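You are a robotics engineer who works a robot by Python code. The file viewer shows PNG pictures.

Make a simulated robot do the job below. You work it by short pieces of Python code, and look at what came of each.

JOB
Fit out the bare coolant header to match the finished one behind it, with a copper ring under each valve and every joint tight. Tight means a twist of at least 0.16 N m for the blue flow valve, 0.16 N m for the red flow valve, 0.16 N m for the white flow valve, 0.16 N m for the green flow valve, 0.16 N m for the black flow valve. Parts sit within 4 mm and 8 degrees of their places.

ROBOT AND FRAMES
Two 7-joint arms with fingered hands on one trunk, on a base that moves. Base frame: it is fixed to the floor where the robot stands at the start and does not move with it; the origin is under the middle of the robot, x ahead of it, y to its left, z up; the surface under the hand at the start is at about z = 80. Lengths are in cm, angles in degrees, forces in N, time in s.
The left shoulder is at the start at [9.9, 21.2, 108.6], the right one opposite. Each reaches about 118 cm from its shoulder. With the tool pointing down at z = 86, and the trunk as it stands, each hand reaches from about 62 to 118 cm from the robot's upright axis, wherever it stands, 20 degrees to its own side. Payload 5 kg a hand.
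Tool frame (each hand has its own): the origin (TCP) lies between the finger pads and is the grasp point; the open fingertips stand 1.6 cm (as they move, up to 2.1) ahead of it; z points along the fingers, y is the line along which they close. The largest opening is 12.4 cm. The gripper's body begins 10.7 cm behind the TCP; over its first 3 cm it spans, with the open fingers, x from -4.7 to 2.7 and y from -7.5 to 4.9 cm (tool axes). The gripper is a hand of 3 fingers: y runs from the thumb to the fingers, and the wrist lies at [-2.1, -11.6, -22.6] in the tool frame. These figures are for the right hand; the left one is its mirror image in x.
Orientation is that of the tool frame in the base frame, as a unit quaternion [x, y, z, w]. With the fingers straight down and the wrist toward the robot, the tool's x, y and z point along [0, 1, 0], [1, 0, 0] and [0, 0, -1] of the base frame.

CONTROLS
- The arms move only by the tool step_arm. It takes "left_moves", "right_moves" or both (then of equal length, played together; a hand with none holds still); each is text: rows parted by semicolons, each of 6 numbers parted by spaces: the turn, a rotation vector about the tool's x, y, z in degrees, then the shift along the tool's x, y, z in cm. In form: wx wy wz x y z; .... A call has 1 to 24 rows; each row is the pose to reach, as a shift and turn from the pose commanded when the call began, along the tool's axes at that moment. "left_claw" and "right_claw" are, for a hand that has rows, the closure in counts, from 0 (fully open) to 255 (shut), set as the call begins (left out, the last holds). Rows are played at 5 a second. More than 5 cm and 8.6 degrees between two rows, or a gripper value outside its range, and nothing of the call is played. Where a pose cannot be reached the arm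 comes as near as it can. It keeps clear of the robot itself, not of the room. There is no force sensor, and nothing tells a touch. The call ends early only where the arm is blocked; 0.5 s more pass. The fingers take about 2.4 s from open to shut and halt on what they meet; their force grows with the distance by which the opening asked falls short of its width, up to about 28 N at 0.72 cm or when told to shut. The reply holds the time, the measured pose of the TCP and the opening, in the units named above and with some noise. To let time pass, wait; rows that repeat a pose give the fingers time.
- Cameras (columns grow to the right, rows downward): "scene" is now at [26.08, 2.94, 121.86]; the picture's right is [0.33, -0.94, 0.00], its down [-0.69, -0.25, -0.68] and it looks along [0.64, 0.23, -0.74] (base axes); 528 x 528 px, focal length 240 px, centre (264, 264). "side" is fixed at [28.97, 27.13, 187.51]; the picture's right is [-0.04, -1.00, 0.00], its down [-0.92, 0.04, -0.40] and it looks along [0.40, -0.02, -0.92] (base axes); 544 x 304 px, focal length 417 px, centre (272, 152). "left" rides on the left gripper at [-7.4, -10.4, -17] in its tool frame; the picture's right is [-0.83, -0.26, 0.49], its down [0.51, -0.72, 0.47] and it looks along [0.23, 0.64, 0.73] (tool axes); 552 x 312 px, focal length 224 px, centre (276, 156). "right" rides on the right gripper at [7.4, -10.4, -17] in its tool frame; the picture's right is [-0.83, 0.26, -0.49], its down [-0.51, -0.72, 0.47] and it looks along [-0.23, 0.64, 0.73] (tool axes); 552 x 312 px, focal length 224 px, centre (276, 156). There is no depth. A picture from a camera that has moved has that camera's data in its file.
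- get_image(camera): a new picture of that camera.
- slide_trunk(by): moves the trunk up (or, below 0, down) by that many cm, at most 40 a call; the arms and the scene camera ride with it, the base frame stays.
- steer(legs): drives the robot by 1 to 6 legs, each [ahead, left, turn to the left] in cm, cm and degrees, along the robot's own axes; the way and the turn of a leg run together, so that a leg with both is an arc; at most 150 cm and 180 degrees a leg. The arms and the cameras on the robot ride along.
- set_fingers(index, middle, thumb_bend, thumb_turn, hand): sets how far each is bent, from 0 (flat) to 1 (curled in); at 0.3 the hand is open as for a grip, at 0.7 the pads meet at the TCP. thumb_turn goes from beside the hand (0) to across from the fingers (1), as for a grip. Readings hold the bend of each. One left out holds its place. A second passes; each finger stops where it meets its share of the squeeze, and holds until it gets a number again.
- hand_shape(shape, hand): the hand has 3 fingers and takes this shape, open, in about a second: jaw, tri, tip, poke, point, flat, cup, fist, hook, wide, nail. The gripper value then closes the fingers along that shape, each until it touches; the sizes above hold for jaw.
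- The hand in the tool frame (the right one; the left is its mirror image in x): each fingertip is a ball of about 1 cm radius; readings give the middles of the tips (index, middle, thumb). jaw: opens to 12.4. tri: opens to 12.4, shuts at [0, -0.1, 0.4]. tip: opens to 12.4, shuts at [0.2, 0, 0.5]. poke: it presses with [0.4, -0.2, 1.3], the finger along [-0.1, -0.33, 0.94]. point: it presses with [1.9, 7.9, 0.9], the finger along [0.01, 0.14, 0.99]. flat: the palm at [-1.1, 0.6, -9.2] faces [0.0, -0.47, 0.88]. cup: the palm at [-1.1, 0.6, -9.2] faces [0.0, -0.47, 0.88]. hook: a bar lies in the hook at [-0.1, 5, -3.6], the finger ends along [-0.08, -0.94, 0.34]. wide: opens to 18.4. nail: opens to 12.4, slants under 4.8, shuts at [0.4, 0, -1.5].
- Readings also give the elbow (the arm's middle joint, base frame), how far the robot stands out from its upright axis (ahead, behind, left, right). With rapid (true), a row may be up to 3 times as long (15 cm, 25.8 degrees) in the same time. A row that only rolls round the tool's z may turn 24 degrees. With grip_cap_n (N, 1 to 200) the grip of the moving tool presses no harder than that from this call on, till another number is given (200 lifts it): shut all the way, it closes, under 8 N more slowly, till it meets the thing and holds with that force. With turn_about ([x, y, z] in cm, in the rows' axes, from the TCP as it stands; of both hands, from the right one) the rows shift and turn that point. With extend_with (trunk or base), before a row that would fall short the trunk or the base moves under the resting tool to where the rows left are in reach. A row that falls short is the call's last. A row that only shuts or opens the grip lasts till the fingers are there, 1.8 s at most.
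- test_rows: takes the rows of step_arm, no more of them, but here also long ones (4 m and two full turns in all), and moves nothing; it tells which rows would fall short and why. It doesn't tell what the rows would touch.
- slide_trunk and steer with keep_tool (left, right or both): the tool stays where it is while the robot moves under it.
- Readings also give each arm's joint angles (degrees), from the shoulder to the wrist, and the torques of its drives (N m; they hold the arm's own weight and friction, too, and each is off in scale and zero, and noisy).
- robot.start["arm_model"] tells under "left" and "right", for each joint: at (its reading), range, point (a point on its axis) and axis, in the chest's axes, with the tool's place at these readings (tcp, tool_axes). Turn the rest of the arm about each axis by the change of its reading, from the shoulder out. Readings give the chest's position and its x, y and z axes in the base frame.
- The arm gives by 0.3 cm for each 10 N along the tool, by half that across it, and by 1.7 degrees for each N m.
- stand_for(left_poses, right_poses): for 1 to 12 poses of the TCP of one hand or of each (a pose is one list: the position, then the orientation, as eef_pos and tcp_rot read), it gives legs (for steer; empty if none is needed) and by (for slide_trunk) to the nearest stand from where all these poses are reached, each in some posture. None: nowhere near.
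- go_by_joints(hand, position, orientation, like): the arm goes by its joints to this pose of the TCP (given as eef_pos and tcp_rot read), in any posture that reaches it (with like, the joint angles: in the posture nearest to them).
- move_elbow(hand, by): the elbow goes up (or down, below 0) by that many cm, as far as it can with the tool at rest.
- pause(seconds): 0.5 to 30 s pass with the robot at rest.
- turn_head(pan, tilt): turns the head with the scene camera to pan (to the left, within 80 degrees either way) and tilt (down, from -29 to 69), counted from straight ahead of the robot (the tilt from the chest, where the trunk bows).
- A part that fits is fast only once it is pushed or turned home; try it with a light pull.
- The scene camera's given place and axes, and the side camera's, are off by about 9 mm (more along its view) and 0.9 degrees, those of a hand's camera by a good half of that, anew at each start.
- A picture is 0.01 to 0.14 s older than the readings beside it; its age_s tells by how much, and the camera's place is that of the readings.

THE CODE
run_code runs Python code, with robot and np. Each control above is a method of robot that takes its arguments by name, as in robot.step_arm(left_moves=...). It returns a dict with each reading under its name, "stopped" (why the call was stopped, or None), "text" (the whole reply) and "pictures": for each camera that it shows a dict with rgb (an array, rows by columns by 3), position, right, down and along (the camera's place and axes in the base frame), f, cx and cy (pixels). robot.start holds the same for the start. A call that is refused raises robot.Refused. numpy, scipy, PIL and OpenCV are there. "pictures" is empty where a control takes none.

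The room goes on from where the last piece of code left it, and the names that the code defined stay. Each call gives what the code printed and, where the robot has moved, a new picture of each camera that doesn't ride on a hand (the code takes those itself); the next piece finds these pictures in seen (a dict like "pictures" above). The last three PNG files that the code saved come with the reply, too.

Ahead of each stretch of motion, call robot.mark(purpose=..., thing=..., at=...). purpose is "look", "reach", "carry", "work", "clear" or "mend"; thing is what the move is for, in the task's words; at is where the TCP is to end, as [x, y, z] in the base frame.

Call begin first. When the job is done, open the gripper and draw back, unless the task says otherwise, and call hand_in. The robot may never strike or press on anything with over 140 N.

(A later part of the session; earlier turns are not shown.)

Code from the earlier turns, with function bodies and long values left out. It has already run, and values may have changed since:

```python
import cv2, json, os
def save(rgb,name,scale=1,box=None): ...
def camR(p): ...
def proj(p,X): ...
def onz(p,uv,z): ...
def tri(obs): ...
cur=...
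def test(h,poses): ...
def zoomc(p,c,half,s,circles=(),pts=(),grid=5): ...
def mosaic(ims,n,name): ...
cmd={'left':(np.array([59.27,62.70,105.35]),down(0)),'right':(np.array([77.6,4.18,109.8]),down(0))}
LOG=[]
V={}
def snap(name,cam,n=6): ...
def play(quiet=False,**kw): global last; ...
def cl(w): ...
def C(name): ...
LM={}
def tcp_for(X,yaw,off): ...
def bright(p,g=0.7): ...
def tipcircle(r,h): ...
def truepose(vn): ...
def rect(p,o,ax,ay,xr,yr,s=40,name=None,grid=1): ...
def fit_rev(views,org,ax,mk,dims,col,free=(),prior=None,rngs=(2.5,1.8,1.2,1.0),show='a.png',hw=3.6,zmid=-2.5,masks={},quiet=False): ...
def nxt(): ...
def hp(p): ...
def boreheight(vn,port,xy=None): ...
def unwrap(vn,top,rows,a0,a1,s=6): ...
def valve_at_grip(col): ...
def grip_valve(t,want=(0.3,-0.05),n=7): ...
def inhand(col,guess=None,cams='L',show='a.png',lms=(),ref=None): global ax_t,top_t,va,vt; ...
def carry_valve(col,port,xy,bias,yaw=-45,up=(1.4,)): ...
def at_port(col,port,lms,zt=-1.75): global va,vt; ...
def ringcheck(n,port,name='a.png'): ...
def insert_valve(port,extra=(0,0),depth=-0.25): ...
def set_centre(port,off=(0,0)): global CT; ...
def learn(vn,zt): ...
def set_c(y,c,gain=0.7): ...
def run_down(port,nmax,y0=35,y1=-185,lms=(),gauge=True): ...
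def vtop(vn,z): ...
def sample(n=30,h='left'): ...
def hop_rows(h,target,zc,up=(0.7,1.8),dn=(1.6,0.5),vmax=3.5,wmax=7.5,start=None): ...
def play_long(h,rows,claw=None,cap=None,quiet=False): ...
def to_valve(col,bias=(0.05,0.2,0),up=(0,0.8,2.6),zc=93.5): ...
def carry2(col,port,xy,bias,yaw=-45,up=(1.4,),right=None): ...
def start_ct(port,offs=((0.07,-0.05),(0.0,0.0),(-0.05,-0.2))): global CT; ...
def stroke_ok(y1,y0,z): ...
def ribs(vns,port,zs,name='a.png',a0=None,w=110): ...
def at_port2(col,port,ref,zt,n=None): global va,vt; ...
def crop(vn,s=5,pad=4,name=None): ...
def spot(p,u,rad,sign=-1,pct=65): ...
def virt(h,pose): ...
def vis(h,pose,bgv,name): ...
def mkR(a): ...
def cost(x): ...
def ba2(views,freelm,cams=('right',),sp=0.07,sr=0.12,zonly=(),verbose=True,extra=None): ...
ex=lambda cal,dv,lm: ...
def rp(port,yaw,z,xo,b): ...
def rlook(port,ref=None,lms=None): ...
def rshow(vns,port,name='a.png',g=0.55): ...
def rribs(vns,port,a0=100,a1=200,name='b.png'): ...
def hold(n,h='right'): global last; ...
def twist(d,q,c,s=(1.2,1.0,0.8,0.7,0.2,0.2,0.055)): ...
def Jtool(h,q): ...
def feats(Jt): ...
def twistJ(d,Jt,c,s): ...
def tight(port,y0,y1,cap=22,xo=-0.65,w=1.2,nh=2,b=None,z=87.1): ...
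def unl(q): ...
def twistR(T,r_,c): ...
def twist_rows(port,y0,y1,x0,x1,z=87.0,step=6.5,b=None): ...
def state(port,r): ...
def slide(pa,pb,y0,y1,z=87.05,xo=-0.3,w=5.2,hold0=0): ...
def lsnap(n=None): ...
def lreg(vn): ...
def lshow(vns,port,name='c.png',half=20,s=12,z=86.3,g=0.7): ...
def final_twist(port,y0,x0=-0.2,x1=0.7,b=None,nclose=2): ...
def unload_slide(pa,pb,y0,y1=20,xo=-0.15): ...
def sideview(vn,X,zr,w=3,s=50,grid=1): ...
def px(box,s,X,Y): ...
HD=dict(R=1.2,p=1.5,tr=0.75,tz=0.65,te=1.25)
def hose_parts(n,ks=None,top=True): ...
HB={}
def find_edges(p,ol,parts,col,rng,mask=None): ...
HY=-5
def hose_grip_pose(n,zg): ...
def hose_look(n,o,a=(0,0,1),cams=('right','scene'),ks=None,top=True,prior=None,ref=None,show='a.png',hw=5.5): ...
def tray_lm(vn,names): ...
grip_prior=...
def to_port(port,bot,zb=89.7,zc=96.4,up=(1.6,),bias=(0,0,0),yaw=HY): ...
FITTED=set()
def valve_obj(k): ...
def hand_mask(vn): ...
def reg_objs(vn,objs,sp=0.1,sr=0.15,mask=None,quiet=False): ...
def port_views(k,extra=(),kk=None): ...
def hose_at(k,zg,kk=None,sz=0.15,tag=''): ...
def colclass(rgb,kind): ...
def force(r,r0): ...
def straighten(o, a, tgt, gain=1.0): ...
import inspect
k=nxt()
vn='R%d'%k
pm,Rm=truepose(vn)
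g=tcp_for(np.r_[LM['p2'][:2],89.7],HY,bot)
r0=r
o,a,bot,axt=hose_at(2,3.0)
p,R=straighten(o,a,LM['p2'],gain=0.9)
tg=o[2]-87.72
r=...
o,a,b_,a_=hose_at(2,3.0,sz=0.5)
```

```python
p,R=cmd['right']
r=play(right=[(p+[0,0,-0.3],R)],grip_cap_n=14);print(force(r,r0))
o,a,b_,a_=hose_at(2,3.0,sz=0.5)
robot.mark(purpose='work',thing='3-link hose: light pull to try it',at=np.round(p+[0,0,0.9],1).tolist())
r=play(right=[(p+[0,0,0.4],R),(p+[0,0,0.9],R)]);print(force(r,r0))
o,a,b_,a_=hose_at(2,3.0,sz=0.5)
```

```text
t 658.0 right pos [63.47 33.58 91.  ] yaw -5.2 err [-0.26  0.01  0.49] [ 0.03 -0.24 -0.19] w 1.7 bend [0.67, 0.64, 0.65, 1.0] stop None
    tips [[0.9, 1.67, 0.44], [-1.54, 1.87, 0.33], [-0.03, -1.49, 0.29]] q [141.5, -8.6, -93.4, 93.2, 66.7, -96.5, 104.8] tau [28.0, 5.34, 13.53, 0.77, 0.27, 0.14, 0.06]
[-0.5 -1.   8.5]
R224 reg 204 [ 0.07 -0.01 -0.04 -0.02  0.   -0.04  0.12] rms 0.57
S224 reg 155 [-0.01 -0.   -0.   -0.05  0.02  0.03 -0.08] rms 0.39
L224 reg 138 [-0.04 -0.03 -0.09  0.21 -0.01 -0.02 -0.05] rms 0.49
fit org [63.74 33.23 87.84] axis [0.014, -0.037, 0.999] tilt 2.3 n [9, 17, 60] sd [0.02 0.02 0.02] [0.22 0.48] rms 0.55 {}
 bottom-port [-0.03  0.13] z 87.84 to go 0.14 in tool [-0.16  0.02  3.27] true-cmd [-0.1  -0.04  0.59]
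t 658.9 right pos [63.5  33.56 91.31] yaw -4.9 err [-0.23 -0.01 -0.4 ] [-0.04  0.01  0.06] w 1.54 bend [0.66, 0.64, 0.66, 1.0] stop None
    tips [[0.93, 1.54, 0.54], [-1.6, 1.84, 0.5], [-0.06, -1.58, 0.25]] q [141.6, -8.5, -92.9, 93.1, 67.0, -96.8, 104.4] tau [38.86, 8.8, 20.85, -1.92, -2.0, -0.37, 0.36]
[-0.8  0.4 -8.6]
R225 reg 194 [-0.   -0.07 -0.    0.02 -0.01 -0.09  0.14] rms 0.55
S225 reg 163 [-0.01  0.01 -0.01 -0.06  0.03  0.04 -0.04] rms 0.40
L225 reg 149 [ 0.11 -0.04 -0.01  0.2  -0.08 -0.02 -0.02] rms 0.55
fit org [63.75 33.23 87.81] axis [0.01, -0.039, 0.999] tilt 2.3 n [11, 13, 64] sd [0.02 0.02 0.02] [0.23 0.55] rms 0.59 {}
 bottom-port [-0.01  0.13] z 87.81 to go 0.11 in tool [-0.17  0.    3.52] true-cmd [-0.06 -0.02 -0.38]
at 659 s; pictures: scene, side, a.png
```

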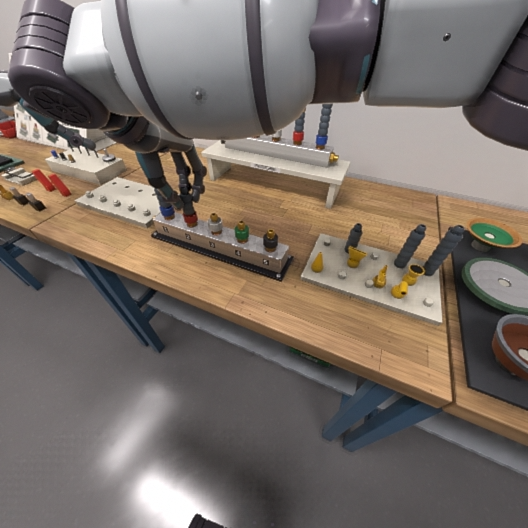

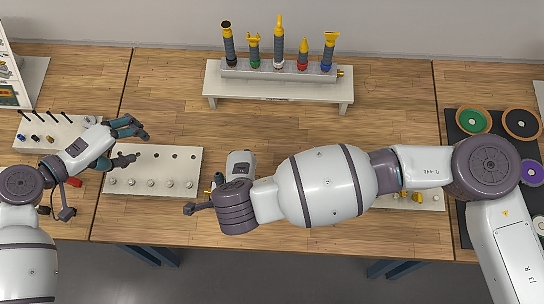

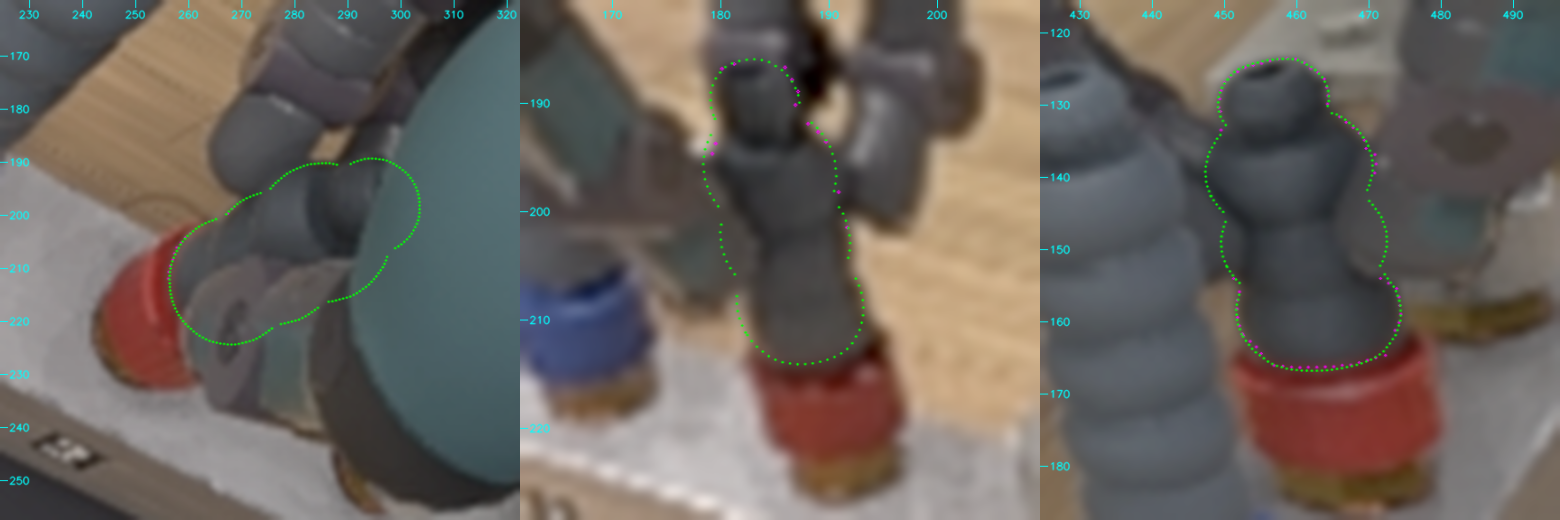

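```python
FITTED.add(2)
def release(name,dz=-0.4,w=4.2):
    p,R=cmd['right'];robot.mark(purpose='clear',thing=name,at=np.round(p+[0,0,4],1).tolist());p1=p+[0,0,dz]
    return play(right=[(p1,R)]*3,right_claw=cl(w),grip_cap_n=14)
r=release('3-link hose')
g=hose_grip_pose(7,6.0);print(g[0])
rows=hop_rows('right',g,97.2,up=(1.2,3.4),dn=(7.8,4.8,2.2,0.6),vmax=4.0)
cur['right']=cmd['right'];tx=test('right',rows);print(len(rows),tx);assert tx.startswith('every')
robot.mark(purpose='reach',thing='7-link hose',at=np.round(g[0],1).tolist())
r=play(right=rows)
k=nxt();vn='R%d'%k;snap(vn,'right',12);snap('S%d'%k,'scene',12);snap('L%d'%k,'left',12)
tray_lm(vn,['h3x'][:0]+['h4','cone','twa','twb'])
save(bright(C(vn))['rgb'],'b.png',2)
o,a,_=fit_rev([vn],HB[7],[0,0,1.],hose_parts(7),HD,'hose',prior=lambda o,a:np.r_[(o[2]-81.05)/0.05,a[:2]/0.01],hw=7,zmid=5,masks={vn:hand_mask(vn)})
pm,Rm=truepose(vn);print('hose in tool',Rm.T@(o+a*6-pm),o-HB[7])
```

```text
t 660.0 right pos [63.51 33.54 91.32] yaw -4.8 err [-0.22 -0.03  0.01] [ 0.04 -0.07  0.14] w 3.35 bend [0.59, 0.58, 0.59, 1.0] stop None
    tips [[0.76, 2.68, 0.49], [-1.6, 2.89, 0.5], [-0.05, -2.71, 0.29]] q [141.5, -8.5, -93.0, 93.1, 66.8, -96.8, 104.4] tau [36.07, 7.13, 17.47, -0.8, -0.93, -0.12, 0.27]
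[ 69.57 -16.92  87.5 ]
21 every row is in reach
right fingertips at the last pose, as now bent (base frame): [[72.4, -16.3, 87.0], [72.3, -18.7, 87.0], [66.6, -16.6, 87.2]]
t 664.6 right pos [ 69.36 -16.94  87.65] yaw -4.8 err [-0.21 -0.02  0.15] [0.08 0.08 0.22] w 4.24 bend [0.57, 0.56, 0.56, 1.0] stop None
    tips [[0.86, 3.05, 0.44], [-1.56, 3.12, 0.57], [0.06, -3.23, 0.33]] q [135.9, 55.7, -93.7, 127.1, 59.6, -81.4, 79.0] tau [30.46, -1.76, 17.03, 0.36, -1.01, 0.26, 0.16]
R226 {'h4': [0.81, -0.13], 'twa': [1.47, -0.68], 'twb': [1.48, -0.74]} [-0.07  0.05 -0.01  0.03  0.02 -0.07] {'h4': [0.3, -0.1], 'twa': [-0.3, 0.1], 'twb': [-0.1, 0.0]}
fit org [ 69.38 -17.22  81.06] axis [0.001, -0.002, 1.0] tilt 0.1 n [37] sd [0.02 0.02 0.05] [0.45 0.41] rms 0.28 {}
hose in tool [-0.44  0.03  0.56] [-0.04  0.02  0.01]
at 665 s; pictures: scene, side, b.png, a.png
```

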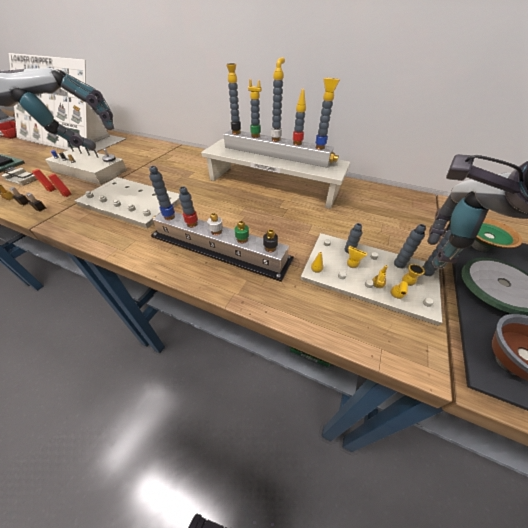

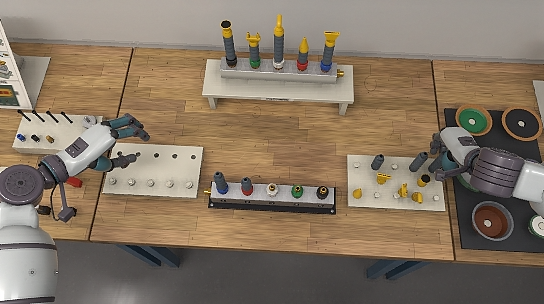

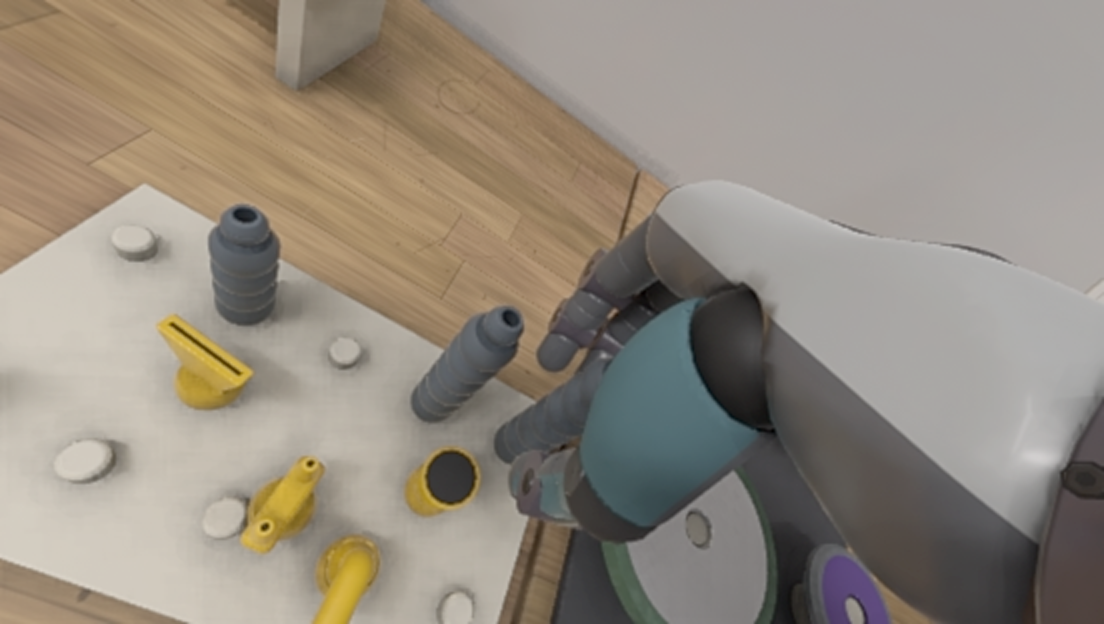

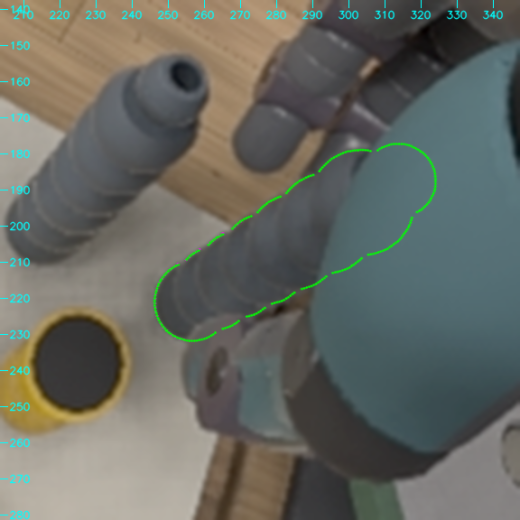

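```python
p,R=cmd['right'];p1=p+R@np.array([-0.15,0,0])
r=play(right=[(p1,R)]*4,right_claw=cl(0.8),grip_cap_n=8)
print(tipcircle(r,'right'))
k=nxt();vn='R%d'%k;snap(vn,'right',12);tray_lm(vn,['h4','twa','twb'])
o,a,_=fit_rev([vn],o,a,hose_parts(7),HD,'hose',prior=grip_prior(vn,6.0),hw=7,zmid=5,masks={vn:hand_mask(vn)})
pm,Rm=truepose(vn);bot=Rm.T@(o-pm);axt=Rm.T@a;print(bot,axt)
```

```text
t 665.9 right pos [ 69.32 -17.17  87.64] yaw -4.8 err [-0.24 -0.1   0.14] [0.08 0.08 0.22] w 1.87 bend [0.66, 0.66, 0.63, 1.0] stop None
    tips [[0.96, 1.75, 0.43], [-1.67, 1.68, 0.49], [0.05, -1.91, 0.33]] q [135.9, 56.0, -93.7, 127.2, 59.6, -81.3, 78.8] tau [28.8, -2.3, 17.24, -0.02, -0.83, 0.24, 0.21]
(array([-0.31,  0.12]), np.float64(2.0653764262191414))
R227 {'h4': [1.2, -0.04], 'twa': [1.89, -0.93], 'twb': [1.78, -0.99]} [-0.09  0.06 -0.    0.04  0.02 -0.06] {'h4': [0.3, -0.1], 'twa': [-0.4, 0.2], 'twb': [0.0, 0.0]}
fit org [ 69.26 -17.2   81.12] axis [0.026, -0.014, 1.0] tilt 1.7 n [38] sd [0.04 0.03 0.09] [0.64 0.54] rms 0.28 {}
[-0.2  -0.07  6.49] [-0.01  0.03 -1.  ]
at 666 s; pictures: scene, side, a.png
```

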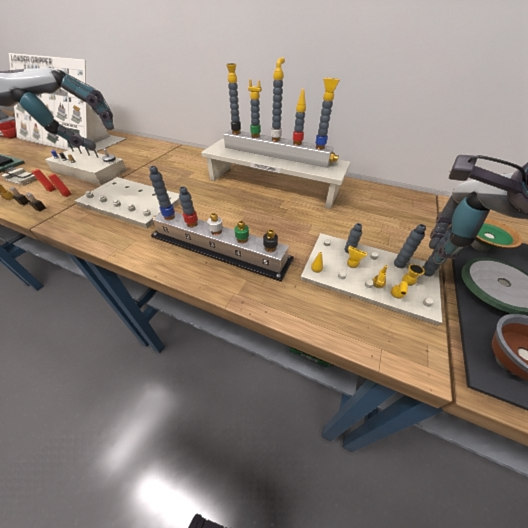

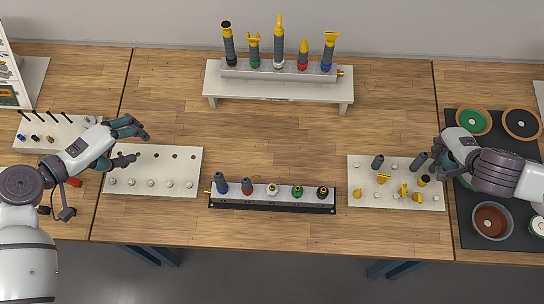

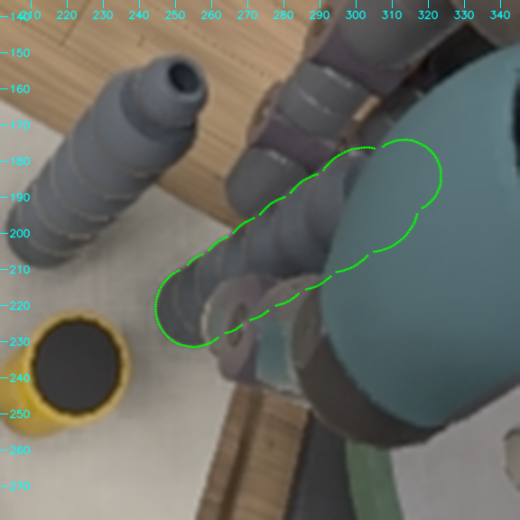

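```python
bot=np.array([-0.25,0.0,6.5]);axt=np.array([0,0,-1.])
g=tcp_for(np.r_[LM['p3'][:2],89.7],HY,bot)
robot.mark(purpose='carry',thing='7-link hose to the white flow valve',at=np.round(g[0]-[0,0,1.9],1).tolist())
r=to_port('p3',bot,zb=89.7,zc=99.4,up=(0.2,1.6,4.6,8.2,11.0))
r0=r
print(tipcircle(r,'right'))
o,a,bot,axt=hose_at(3,6.0)
```

```text
t 670.4 right pos [63.26 26.93 96.17] yaw -4.8 err [ 0.03 -0.03 -0.03] [0.08 0.08 0.22] w 1.66 bend [0.66, 0.66, 0.64, 1.0] stop None
    tips [[0.78, 1.67, 0.49], [-1.58, 1.61, 0.49], [0.05, -1.91, 0.33]] q [143.5, 0.9, -89.1, 101.9, 70.3, -97.5, 103.9] tau [36.07, 6.85, 17.22, -2.04, -0.86, -0.1, 0.14]
(array([-0.36,  0.04]), np.float64(1.9904127141310939))
R228 reg 192 [-0.    0.01  0.05  0.12 -0.04 -0.15  0.2 ] rms 0.59
S228 reg 170 [-0.03 -0.01 -0.   -0.02  0.03  0.02 -0.06] rms 0.44
L228 reg 262 [ 0.1  -0.08 -0.05  0.23 -0.05  0.14  0.07] rms 0.60
fit org [63.33 26.56 89.51] axis [-0.008, 0.002, 1.0] tilt 0.5 n [35, 66, 112] sd [0.01 0.01 0.01] [0.08 0.18] rms 0.68 {}
 bottom-port [ 0.12 -0.15] z 89.51 to go 1.81 in tool [-0.28  0.07  6.78] true-cmd [ 0.06 -0.14  0.08]
at 670 s; pictures: scene, side, a.png
```

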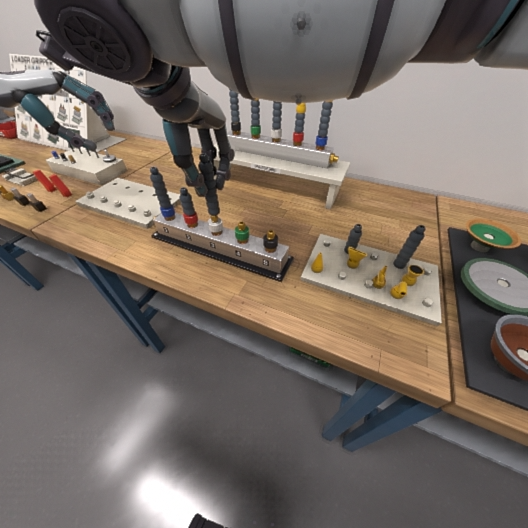

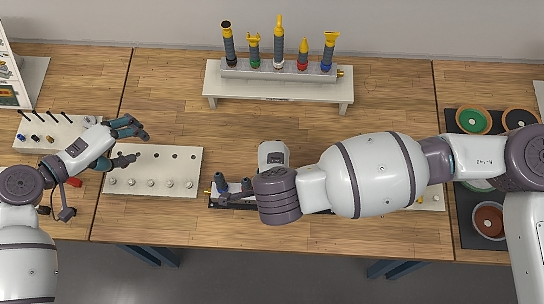

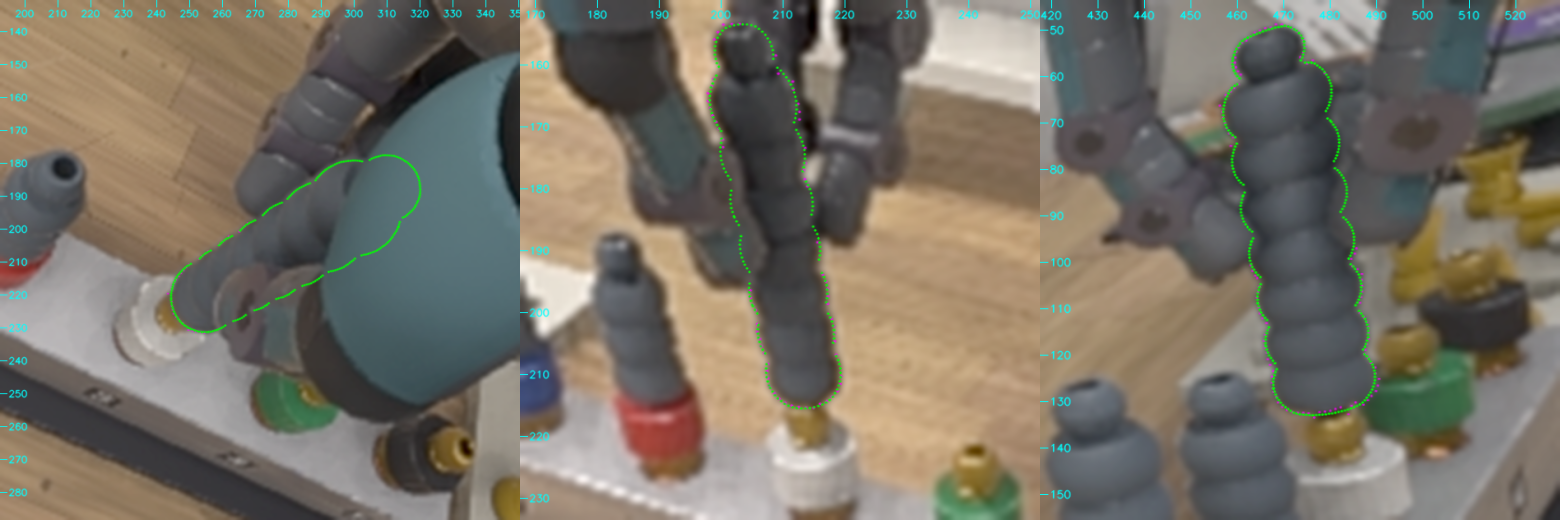

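```python
def seat_hose(k,zg,o,a,name):
    global r
    p,R=straighten(o,a,LM['p%d'%k],gain=0.9);print(p-cmd['right'][0]);tg=o[2]-87.78
    r=play(right=[(p+[0,0,-0.25],R),(p+[0,0,-tg+1.0],R),(p+[0,0,-tg+0.55],R)]);f=force(r,r0);print(f)
    if abs(f[2])<5:
        robot.mark(purpose='work',thing=name,at=np.round(p+[0,0,-tg],1).tolist())
        r=play(right=[(p+[0,0,-tg+0.1],R),(p+[0,0,-tg-0.35],R),(p+[0,0,-tg-0.7],R)],right_claw=cl(0.5),grip_cap_n=13);print(force(r,r0))
    return hose_at(k,zg,sz=0.5)
o,a,b_,a_=seat_hose(3,6.0,o,a,'7-link hose on the white flow valve')
```

```text
[-0.07  0.14  0.  ]
t 671.4 right pos [63.18 27.14 95.01] yaw -4.8 err [ 0.02  0.05 -0.02] [-0.02 -0.33  0.22] w 1.66 bend [0.66, 0.66, 0.64, 1.0] stop None
    tips [[0.78, 1.67, 0.49], [-1.58, 1.61, 0.49], [0.05, -1.91, 0.33]] q [142.7, 0.6, -89.7, 102.1, 69.4, -97.2, 104.5] tau [33.96, 6.59, 16.74, -1.18, -1.19, -0.04, 0.06]
[0.4 1.6 1.6]
t 672.4 right pos [63.15 27.15 94.28] yaw -4.8 err [-0.01  0.06  0.5 ] [-0.08  0.08  0.22] w 1.62 bend [0.67, 0.66, 0.64, 1.0] stop None
    tips [[0.81, 1.54, 0.49], [-1.58, 1.61, 0.49], [-0.1, -1.84, 0.3]] q [142.0, 0.6, -90.0, 102.1, 69.0, -97.1, 104.6] tau [31.03, 4.72, 12.6, 0.13, 0.35, 0.02, 0.1]
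[-0.  -0.6  9.5]
R229 reg 166 [ 0.09 -0.08  0.03  0.15 -0.05 -0.18  0.22] rms 0.58
S229 reg 151 [-0.02 -0.03  0.01 -0.    0.01  0.02 -0.09] rms 0.42
L229 reg 236 [ 0.08 -0.   -0.06  0.2  -0.06  0.06  0.12] rms 0.59
fit org [63.21 26.73 87.62] axis [0.002, -0.008, 1.0] tilt 0.5 n [40, 54, 71] sd [0.01 0.01 0.02] [0.09 0.17] rms 0.57 {}
 bottom-port [0.   0.03] z 87.62 to go -0.08 in tool [-0.29  0.03  6.74] true-cmd [ 0.09 -0.1   0.58]
at 672 s; pictures: scene, side, a.png
```

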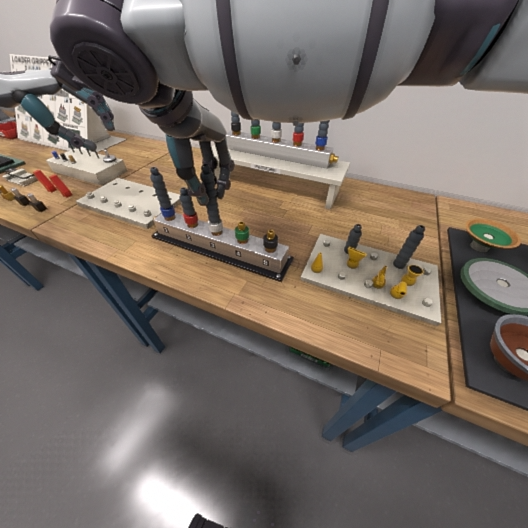

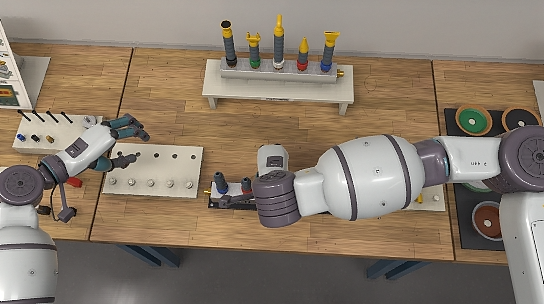

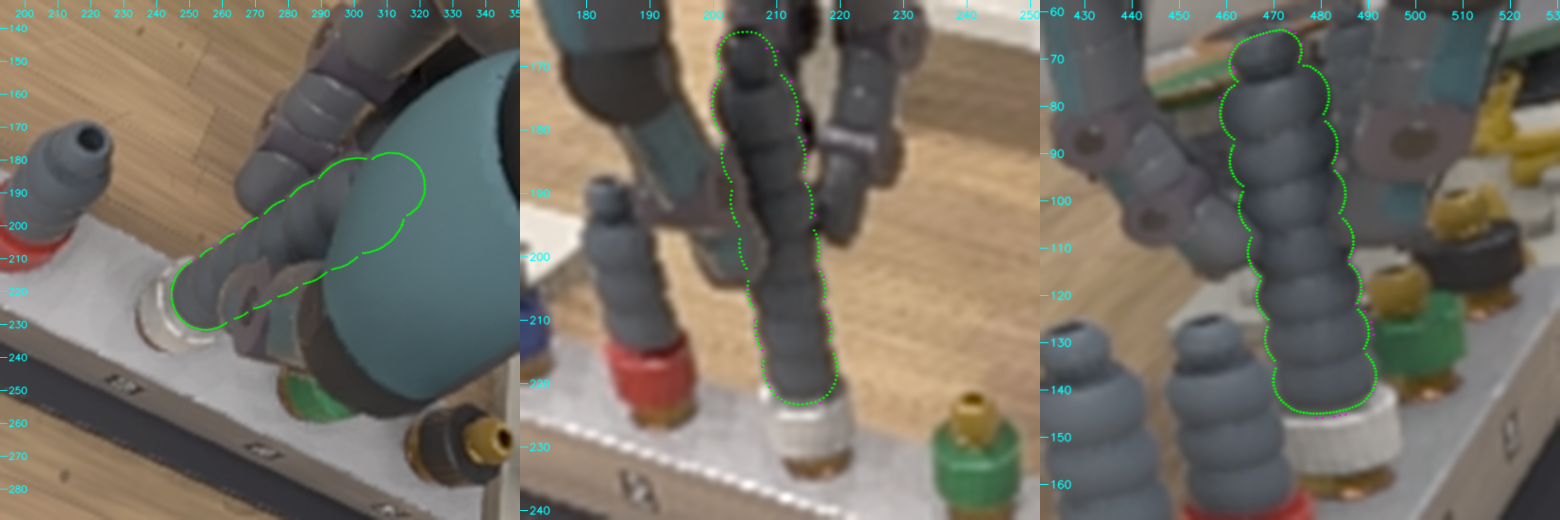

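```python
def pull(name,dz=1.05):
    p,R=cmd['right'];robot.mark(purpose='work',thing=name+': light pull to try it',at=np.round(p+[0,0,dz],1).tolist())
    r=play(right=[(p+[0,0,dz*0.6],R),(p+[0,0,dz],R)]);print(force(r,r0));return r
r=pull('7-link hose')
o,a,b_,a_=hose_at(3,6.0,sz=0.5)
```

```text
t 673.0 right pos [63.23 27.02 94.39] yaw -4.8 err [ 0.07 -0.07 -0.44] [-0.32  0.17  0.22] w 1.53 bend [0.67, 0.66, 0.65, 1.0] stop None
    tips [[0.74, 1.67, 0.37], [-1.58, 1.61, 0.49], [-0.1, -1.84, 0.3]] q [142.1, 0.6, -89.7, 102.0, 69.3, -97.4, 104.3] tau [37.82, 6.96, 20.84, -2.61, -1.55, -0.19, 0.32]
[ 0.3 -0.4 -6.3]
R230 reg 173 [ 0.02 -0.07  0.08  0.12 -0.03 -0.15  0.25] rms 0.58
S230 reg 150 [-0.03 -0.03  0.   -0.    0.03  0.01 -0.05] rms 0.40
L230 reg 230 [ 0.07 -0.07 -0.05  0.26 -0.06 -0.07  0.07] rms 0.63
fit org [63.19 26.74 87.76] axis [0.008, -0.012, 1.0] tilt 0.8 n [39, 66, 71] sd [0.01 0.01 0.02] [0.11 0.16] rms 0.61 {}
 bottom-port [-0.02  0.04] z 87.76 to go 0.06 in tool [-0.24  0.    6.73] true-cmd [ 0.13 -0.11 -0.34]
at 673 s; pictures: scene, side, a.png
```

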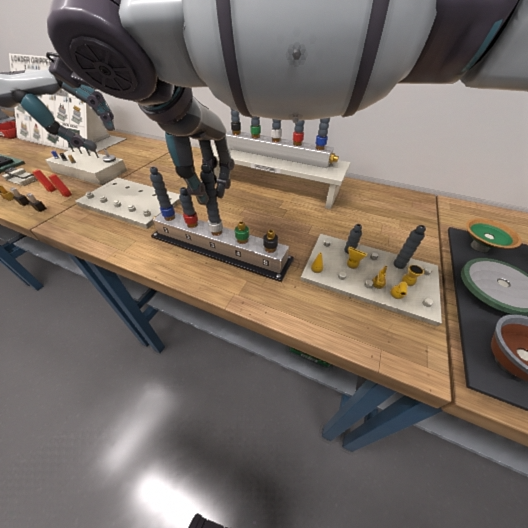

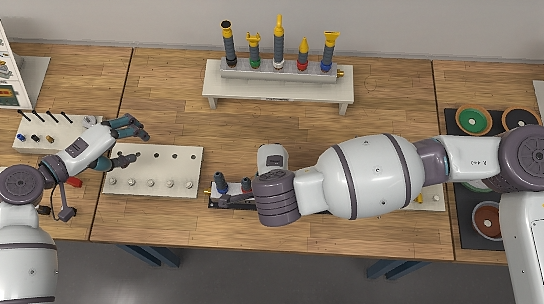

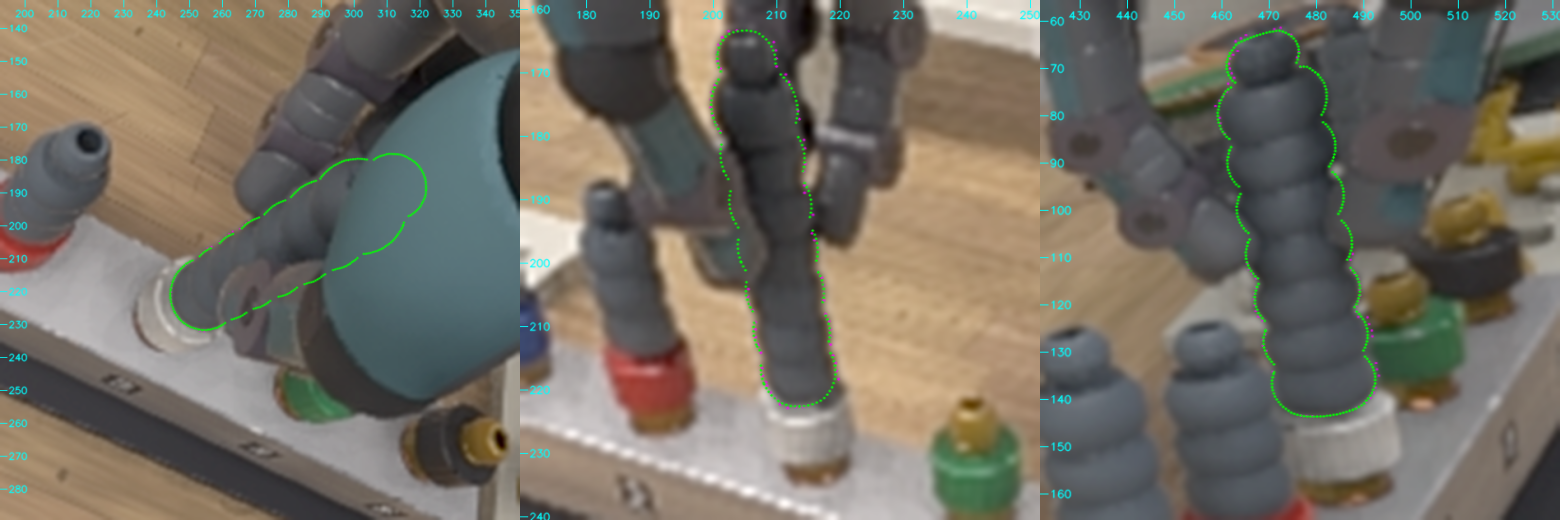

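```python
FITTED.add(3)
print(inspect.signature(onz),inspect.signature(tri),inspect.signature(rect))
p=C('R226')
for uv in [(86,158),(126,185.5),(119,193),(79,164)]: print(onz(p,uv,85.15))
ims=[]
for vn in ['R226','R2','R210','R211','R220']:
    p=C(vn);u=proj(p,[66.2,-2.6,83.5]);print(vn,u,p['position'])
    d=np.linalg.norm(p['position']-[66.2,-2.6,83.5]);half=int(3.5*224/d)+2
    ims.append(cv2.resize(zoomc(bright(p),u,half,int(500/(2*half))+1,grid=10),(500,500),interpolation=cv2.INTER_AREA))
mosaic(ims,3,'a.png')
```

```text
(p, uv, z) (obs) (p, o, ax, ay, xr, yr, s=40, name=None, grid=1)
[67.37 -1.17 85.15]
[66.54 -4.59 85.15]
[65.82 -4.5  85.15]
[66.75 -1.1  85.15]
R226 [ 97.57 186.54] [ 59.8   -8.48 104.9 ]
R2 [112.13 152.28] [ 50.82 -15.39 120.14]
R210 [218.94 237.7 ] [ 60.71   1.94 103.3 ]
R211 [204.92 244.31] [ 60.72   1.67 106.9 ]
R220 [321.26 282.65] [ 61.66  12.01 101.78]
at 673 s; pictures: a.png
```

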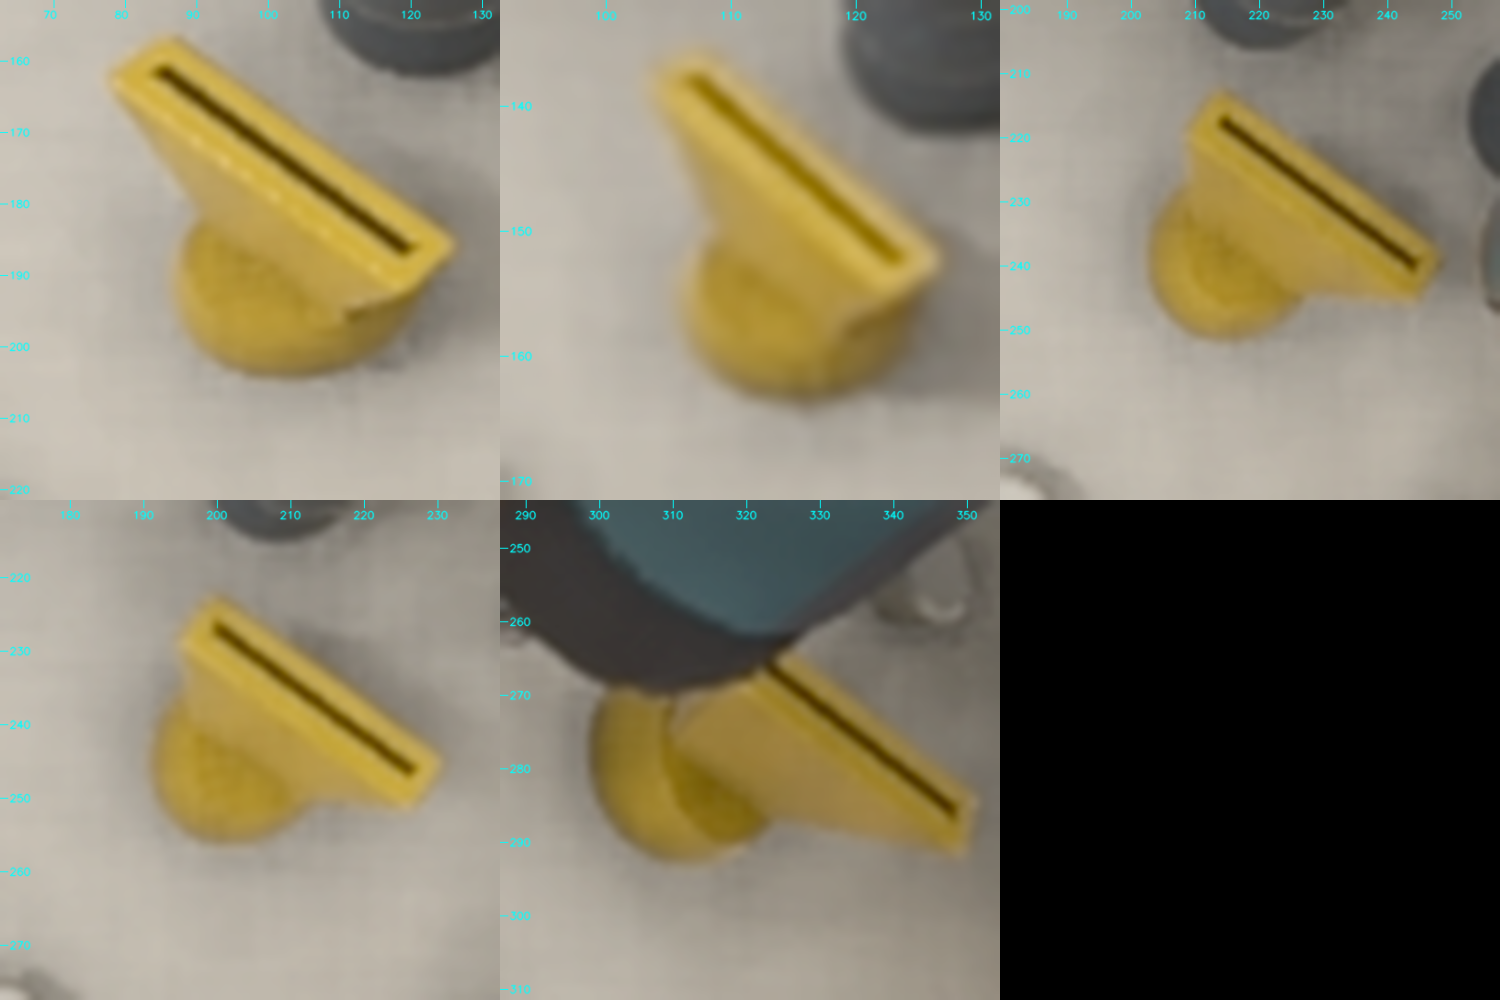

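```python
A={'R226':(84.6,161.0),'R2':(106.6,137.6),'R210':(213.8,217.0),'R211':(199.6,226.2)}
B={'R226':(120.3,187.0),'R2':(123.7,152.4),'R210':(244.7,240.3),'R211':(227.0,246.7),'R220':(348.4,286.3)}
fa=tri([(C(v),u) for v,u in A.items()]);fb=tri([(C(v),u) for v,u in B.items()]);print(fa,fb)
```

```text
(array([67.1 , -1.24, 85.2 ]), [array([-0.33, -0.11]), array([ 0.29, -0.02]), array([-0.12, -0.07]), array([-0.05,  0.27])]) (array([66.27, -4.32, 85.14]), [array([-0.1,  0.1]), array([-0.02,  0.24]), array([-0.19, -0.34]), array([-0.06, -0.23]), array([0.36, 0.09])])
at 673 s; pictures: none, as the robot has not moved
```

```python
NP0={'fan':[66.69,-2.78],'cone':[62.9,4.11],'twin':[62.91,-7.95],'funnel':[65.58,-13.57],'elbow':[61.0,-11.35]}
def crop(vn,X,hw=3.2,sz=300):
    p=C(vn);u=proj(p,X);z=(np.array(X)-p['position'])@camR(p)[:,2];H,W=p['rgb'].shape[:2]
    if z<3 or not(5<u[0]<W-5 and 5<u[1]<H-5): return None
    half=min(int(hw*p['f']/z)+2,150)
    im=cv2.resize(zoomc(bright(p,0.8),u,half,int(sz/(2*half))+1,grid=10),(sz,sz),interpolation=cv2.INTER_AREA)
    cv2.putText(im,vn,(4,sz-6),0,0.6,(255,0,0),2);return im
good=[]
for vn in V:
    p=C(vn);X=np.array([63,-8,83.]);u=proj(p,X);z=(X-p['position'])@camR(p)[:,2];H,W=p['rgb'].shape[:2]
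    if z>3 and 5<u[0]<W-5 and 5<u[1]<H-5: good.append((vn,round(p['f']/z,1),np.round(p['position']).tolist()))
print([g_ for g_ in good if g_[1]>5.2])
```

```text
[('L21', np.float64(6.8), [49.0, 22.0, 104.0]), ('L22', np.float64(6.9), [49.0, 22.0, 104.0]), ('L24', np.float64(7.2), [49.0, 16.0, 104.0]), ('L25', np.float64(7.2), [49.0, 16.0, 104.0]), ('L26', np.float64(7.2), [49.0, 16.0, 104.0]), ('L51', np.float64(5.3), [73.0, 50.0, 105.0]), ('L55', np.float64(5.4), [73.0, 50.0, 105.0]), ('L66', np.float64(5.4), [73.0, 49.0, 105.0]), ('S75', np.float64(5.3), [28.0, 3.0, 118.0]), ('R2', np.float64(6.7), [51.0, -15.0, 120.0]), ('L99', np.float64(6.2), [50.0, 28.0, 106.0]), ('L100', np.float64(6.3), [50.0, 29.0, 106.0]), ('L101', np.float64(6.3), [50.0, 29.0, 105.0]), ('L117', np.float64(6.4), [49.0, 22.0, 107.0]), ('L118', np.float64(6.6), [49.0, 22.0, 106.0]), ('L119', np.float64(6.7), [49.0, 22.0, 105.0]), ('L135', np.float64(6.8), [49.0, 16.0, 106.0]), ('L136', np.float64(6.9), [48.0, 16.0, 105.0]), ('L137', np.float64(7.6), [73.0, 23.0, 105.0]), ('L138', np.float64(7.7), [73.0, 22.0, 105.0]), ('S151', np.float64(5.3), [28.0, 3.0, 118.0]), ('R154', np.float64(6.6), [55.0, 25.0, 104.0]), ('S154', np.float64(5.3), [28.0, 3.0, 118.0]), ('R155', np.float64(6.0), [60.0, 27.0, 104.0]), ('R156', np.float64(6.0), [60.0, 27.0, 104.0]), ('R158', np.float64(6.5), [56.0, 26.0, 104.0]), ('R160', np.float64(6.4), [55.0, 25.0, 104.0]), ('R162', np.float64(8.0), [51.0, 20.0, 104.0]), ('R163', np.float64(6.9), [54.0, 24.0, 104.0]), ('R164', np.float64(6.4), [57.0, 25.0, 104.0]), ('R166', np.float64(6.1), [56.0, 31.0, 104.0]), ('R173', np.float64(6.5), [54.0, 36.0, 104.0]), ('R174', np.float64(5.4), [58.0, 39.0, 104.0]), ('R178', np.float64(6.7), [54.0, 35.0, 104.0]), ('R180', np.float64(5.7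), [57.0, 38.0, 104.0]), ('R191', np.float64(5.5), [56.0, 43.0, 104.0]), ('R196', np.float64(5.8), [55.0, 43.0, 104.0]), ('R202', np.float64(5.4), [56.0, 49.0, 104.0]), ('R209', np.float64(7.2), [53.0, 22.0, 104.0]), ('R210', np.float64(11.7), [61.0, 2.0, 103.0]), ('S210', np.float64(5.3), [28.0, 3.0, 118.0]), ('R211', np.float64(10.3), [61.0, 2.0, 107.0]), ('S211', np.float64(5.3), [28.0, 3.0, 118.0]), ('S212', np.float64(5.3), [28.0, 3.0, 118.0]), ('S213', np.float64(5.3), [28.0, 3.0, 118.0]), ('S214', np.float64(5.3), [28.0, 3.0, 118.0]), ('S215', np.float64(5.3), [28.0, 3.0, 118.0]), ('S217', np.float64(5.3), [28.0, 3.0, 118.0]), ('S218', np.float64(5.3), [28.0, 3.0, 118.0]), ('S219', np.float64(5.3), [28.0, 3.0, 118.0]), ('S222', np.float64(5.3), [28.0, 3.0, 118.0]), ('S223', np.float64(5.3), [28.0, 3.0, 118.0]), ('S225', np.float64(5.3), [28.0, 3.0, 118.0]), ('R226', np.float64(12.5), [60.0, -8.0, 105.0]), ('S226', np.float64(5.3), [28.0, 3.0, 118.0]), ('R227', np.float64(12.5), [60.0, -9.0, 105.0]), ('R228', np.float64(5.5), [54.0, 35.0, 114.0]), ('R229', np.float64(5.7), [54.0, 35.0, 112.0]), ('R230', np.float64(5.7), [54.0, 35.0, 112.0])]
at 673 s; pictures: none, as the robot has not moved
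```

```python
vs=['R226','R210','R2','L135','L137','S226']
for nm,f in [(['fan','cone'],'a.png'),(['twin','funnel'],'b.png'),(['elbow'],'c.png')]:
    ims=[]
    for n in nm:
        for vn in vs:
            c=crop(vn,np.r_[NP0[n],83.2],3.2,400 if len(nm)>1 else 500)
            ims.append(c if c is not None else np.zeros((400 if len(nm)>1 else 500,)*2+(3,),np.uint8))
    mosaic(ims,3 if len(nm)==1 else 4,f)
```

```text
at 673 s; pictures: a.png, b.png, c.png
```

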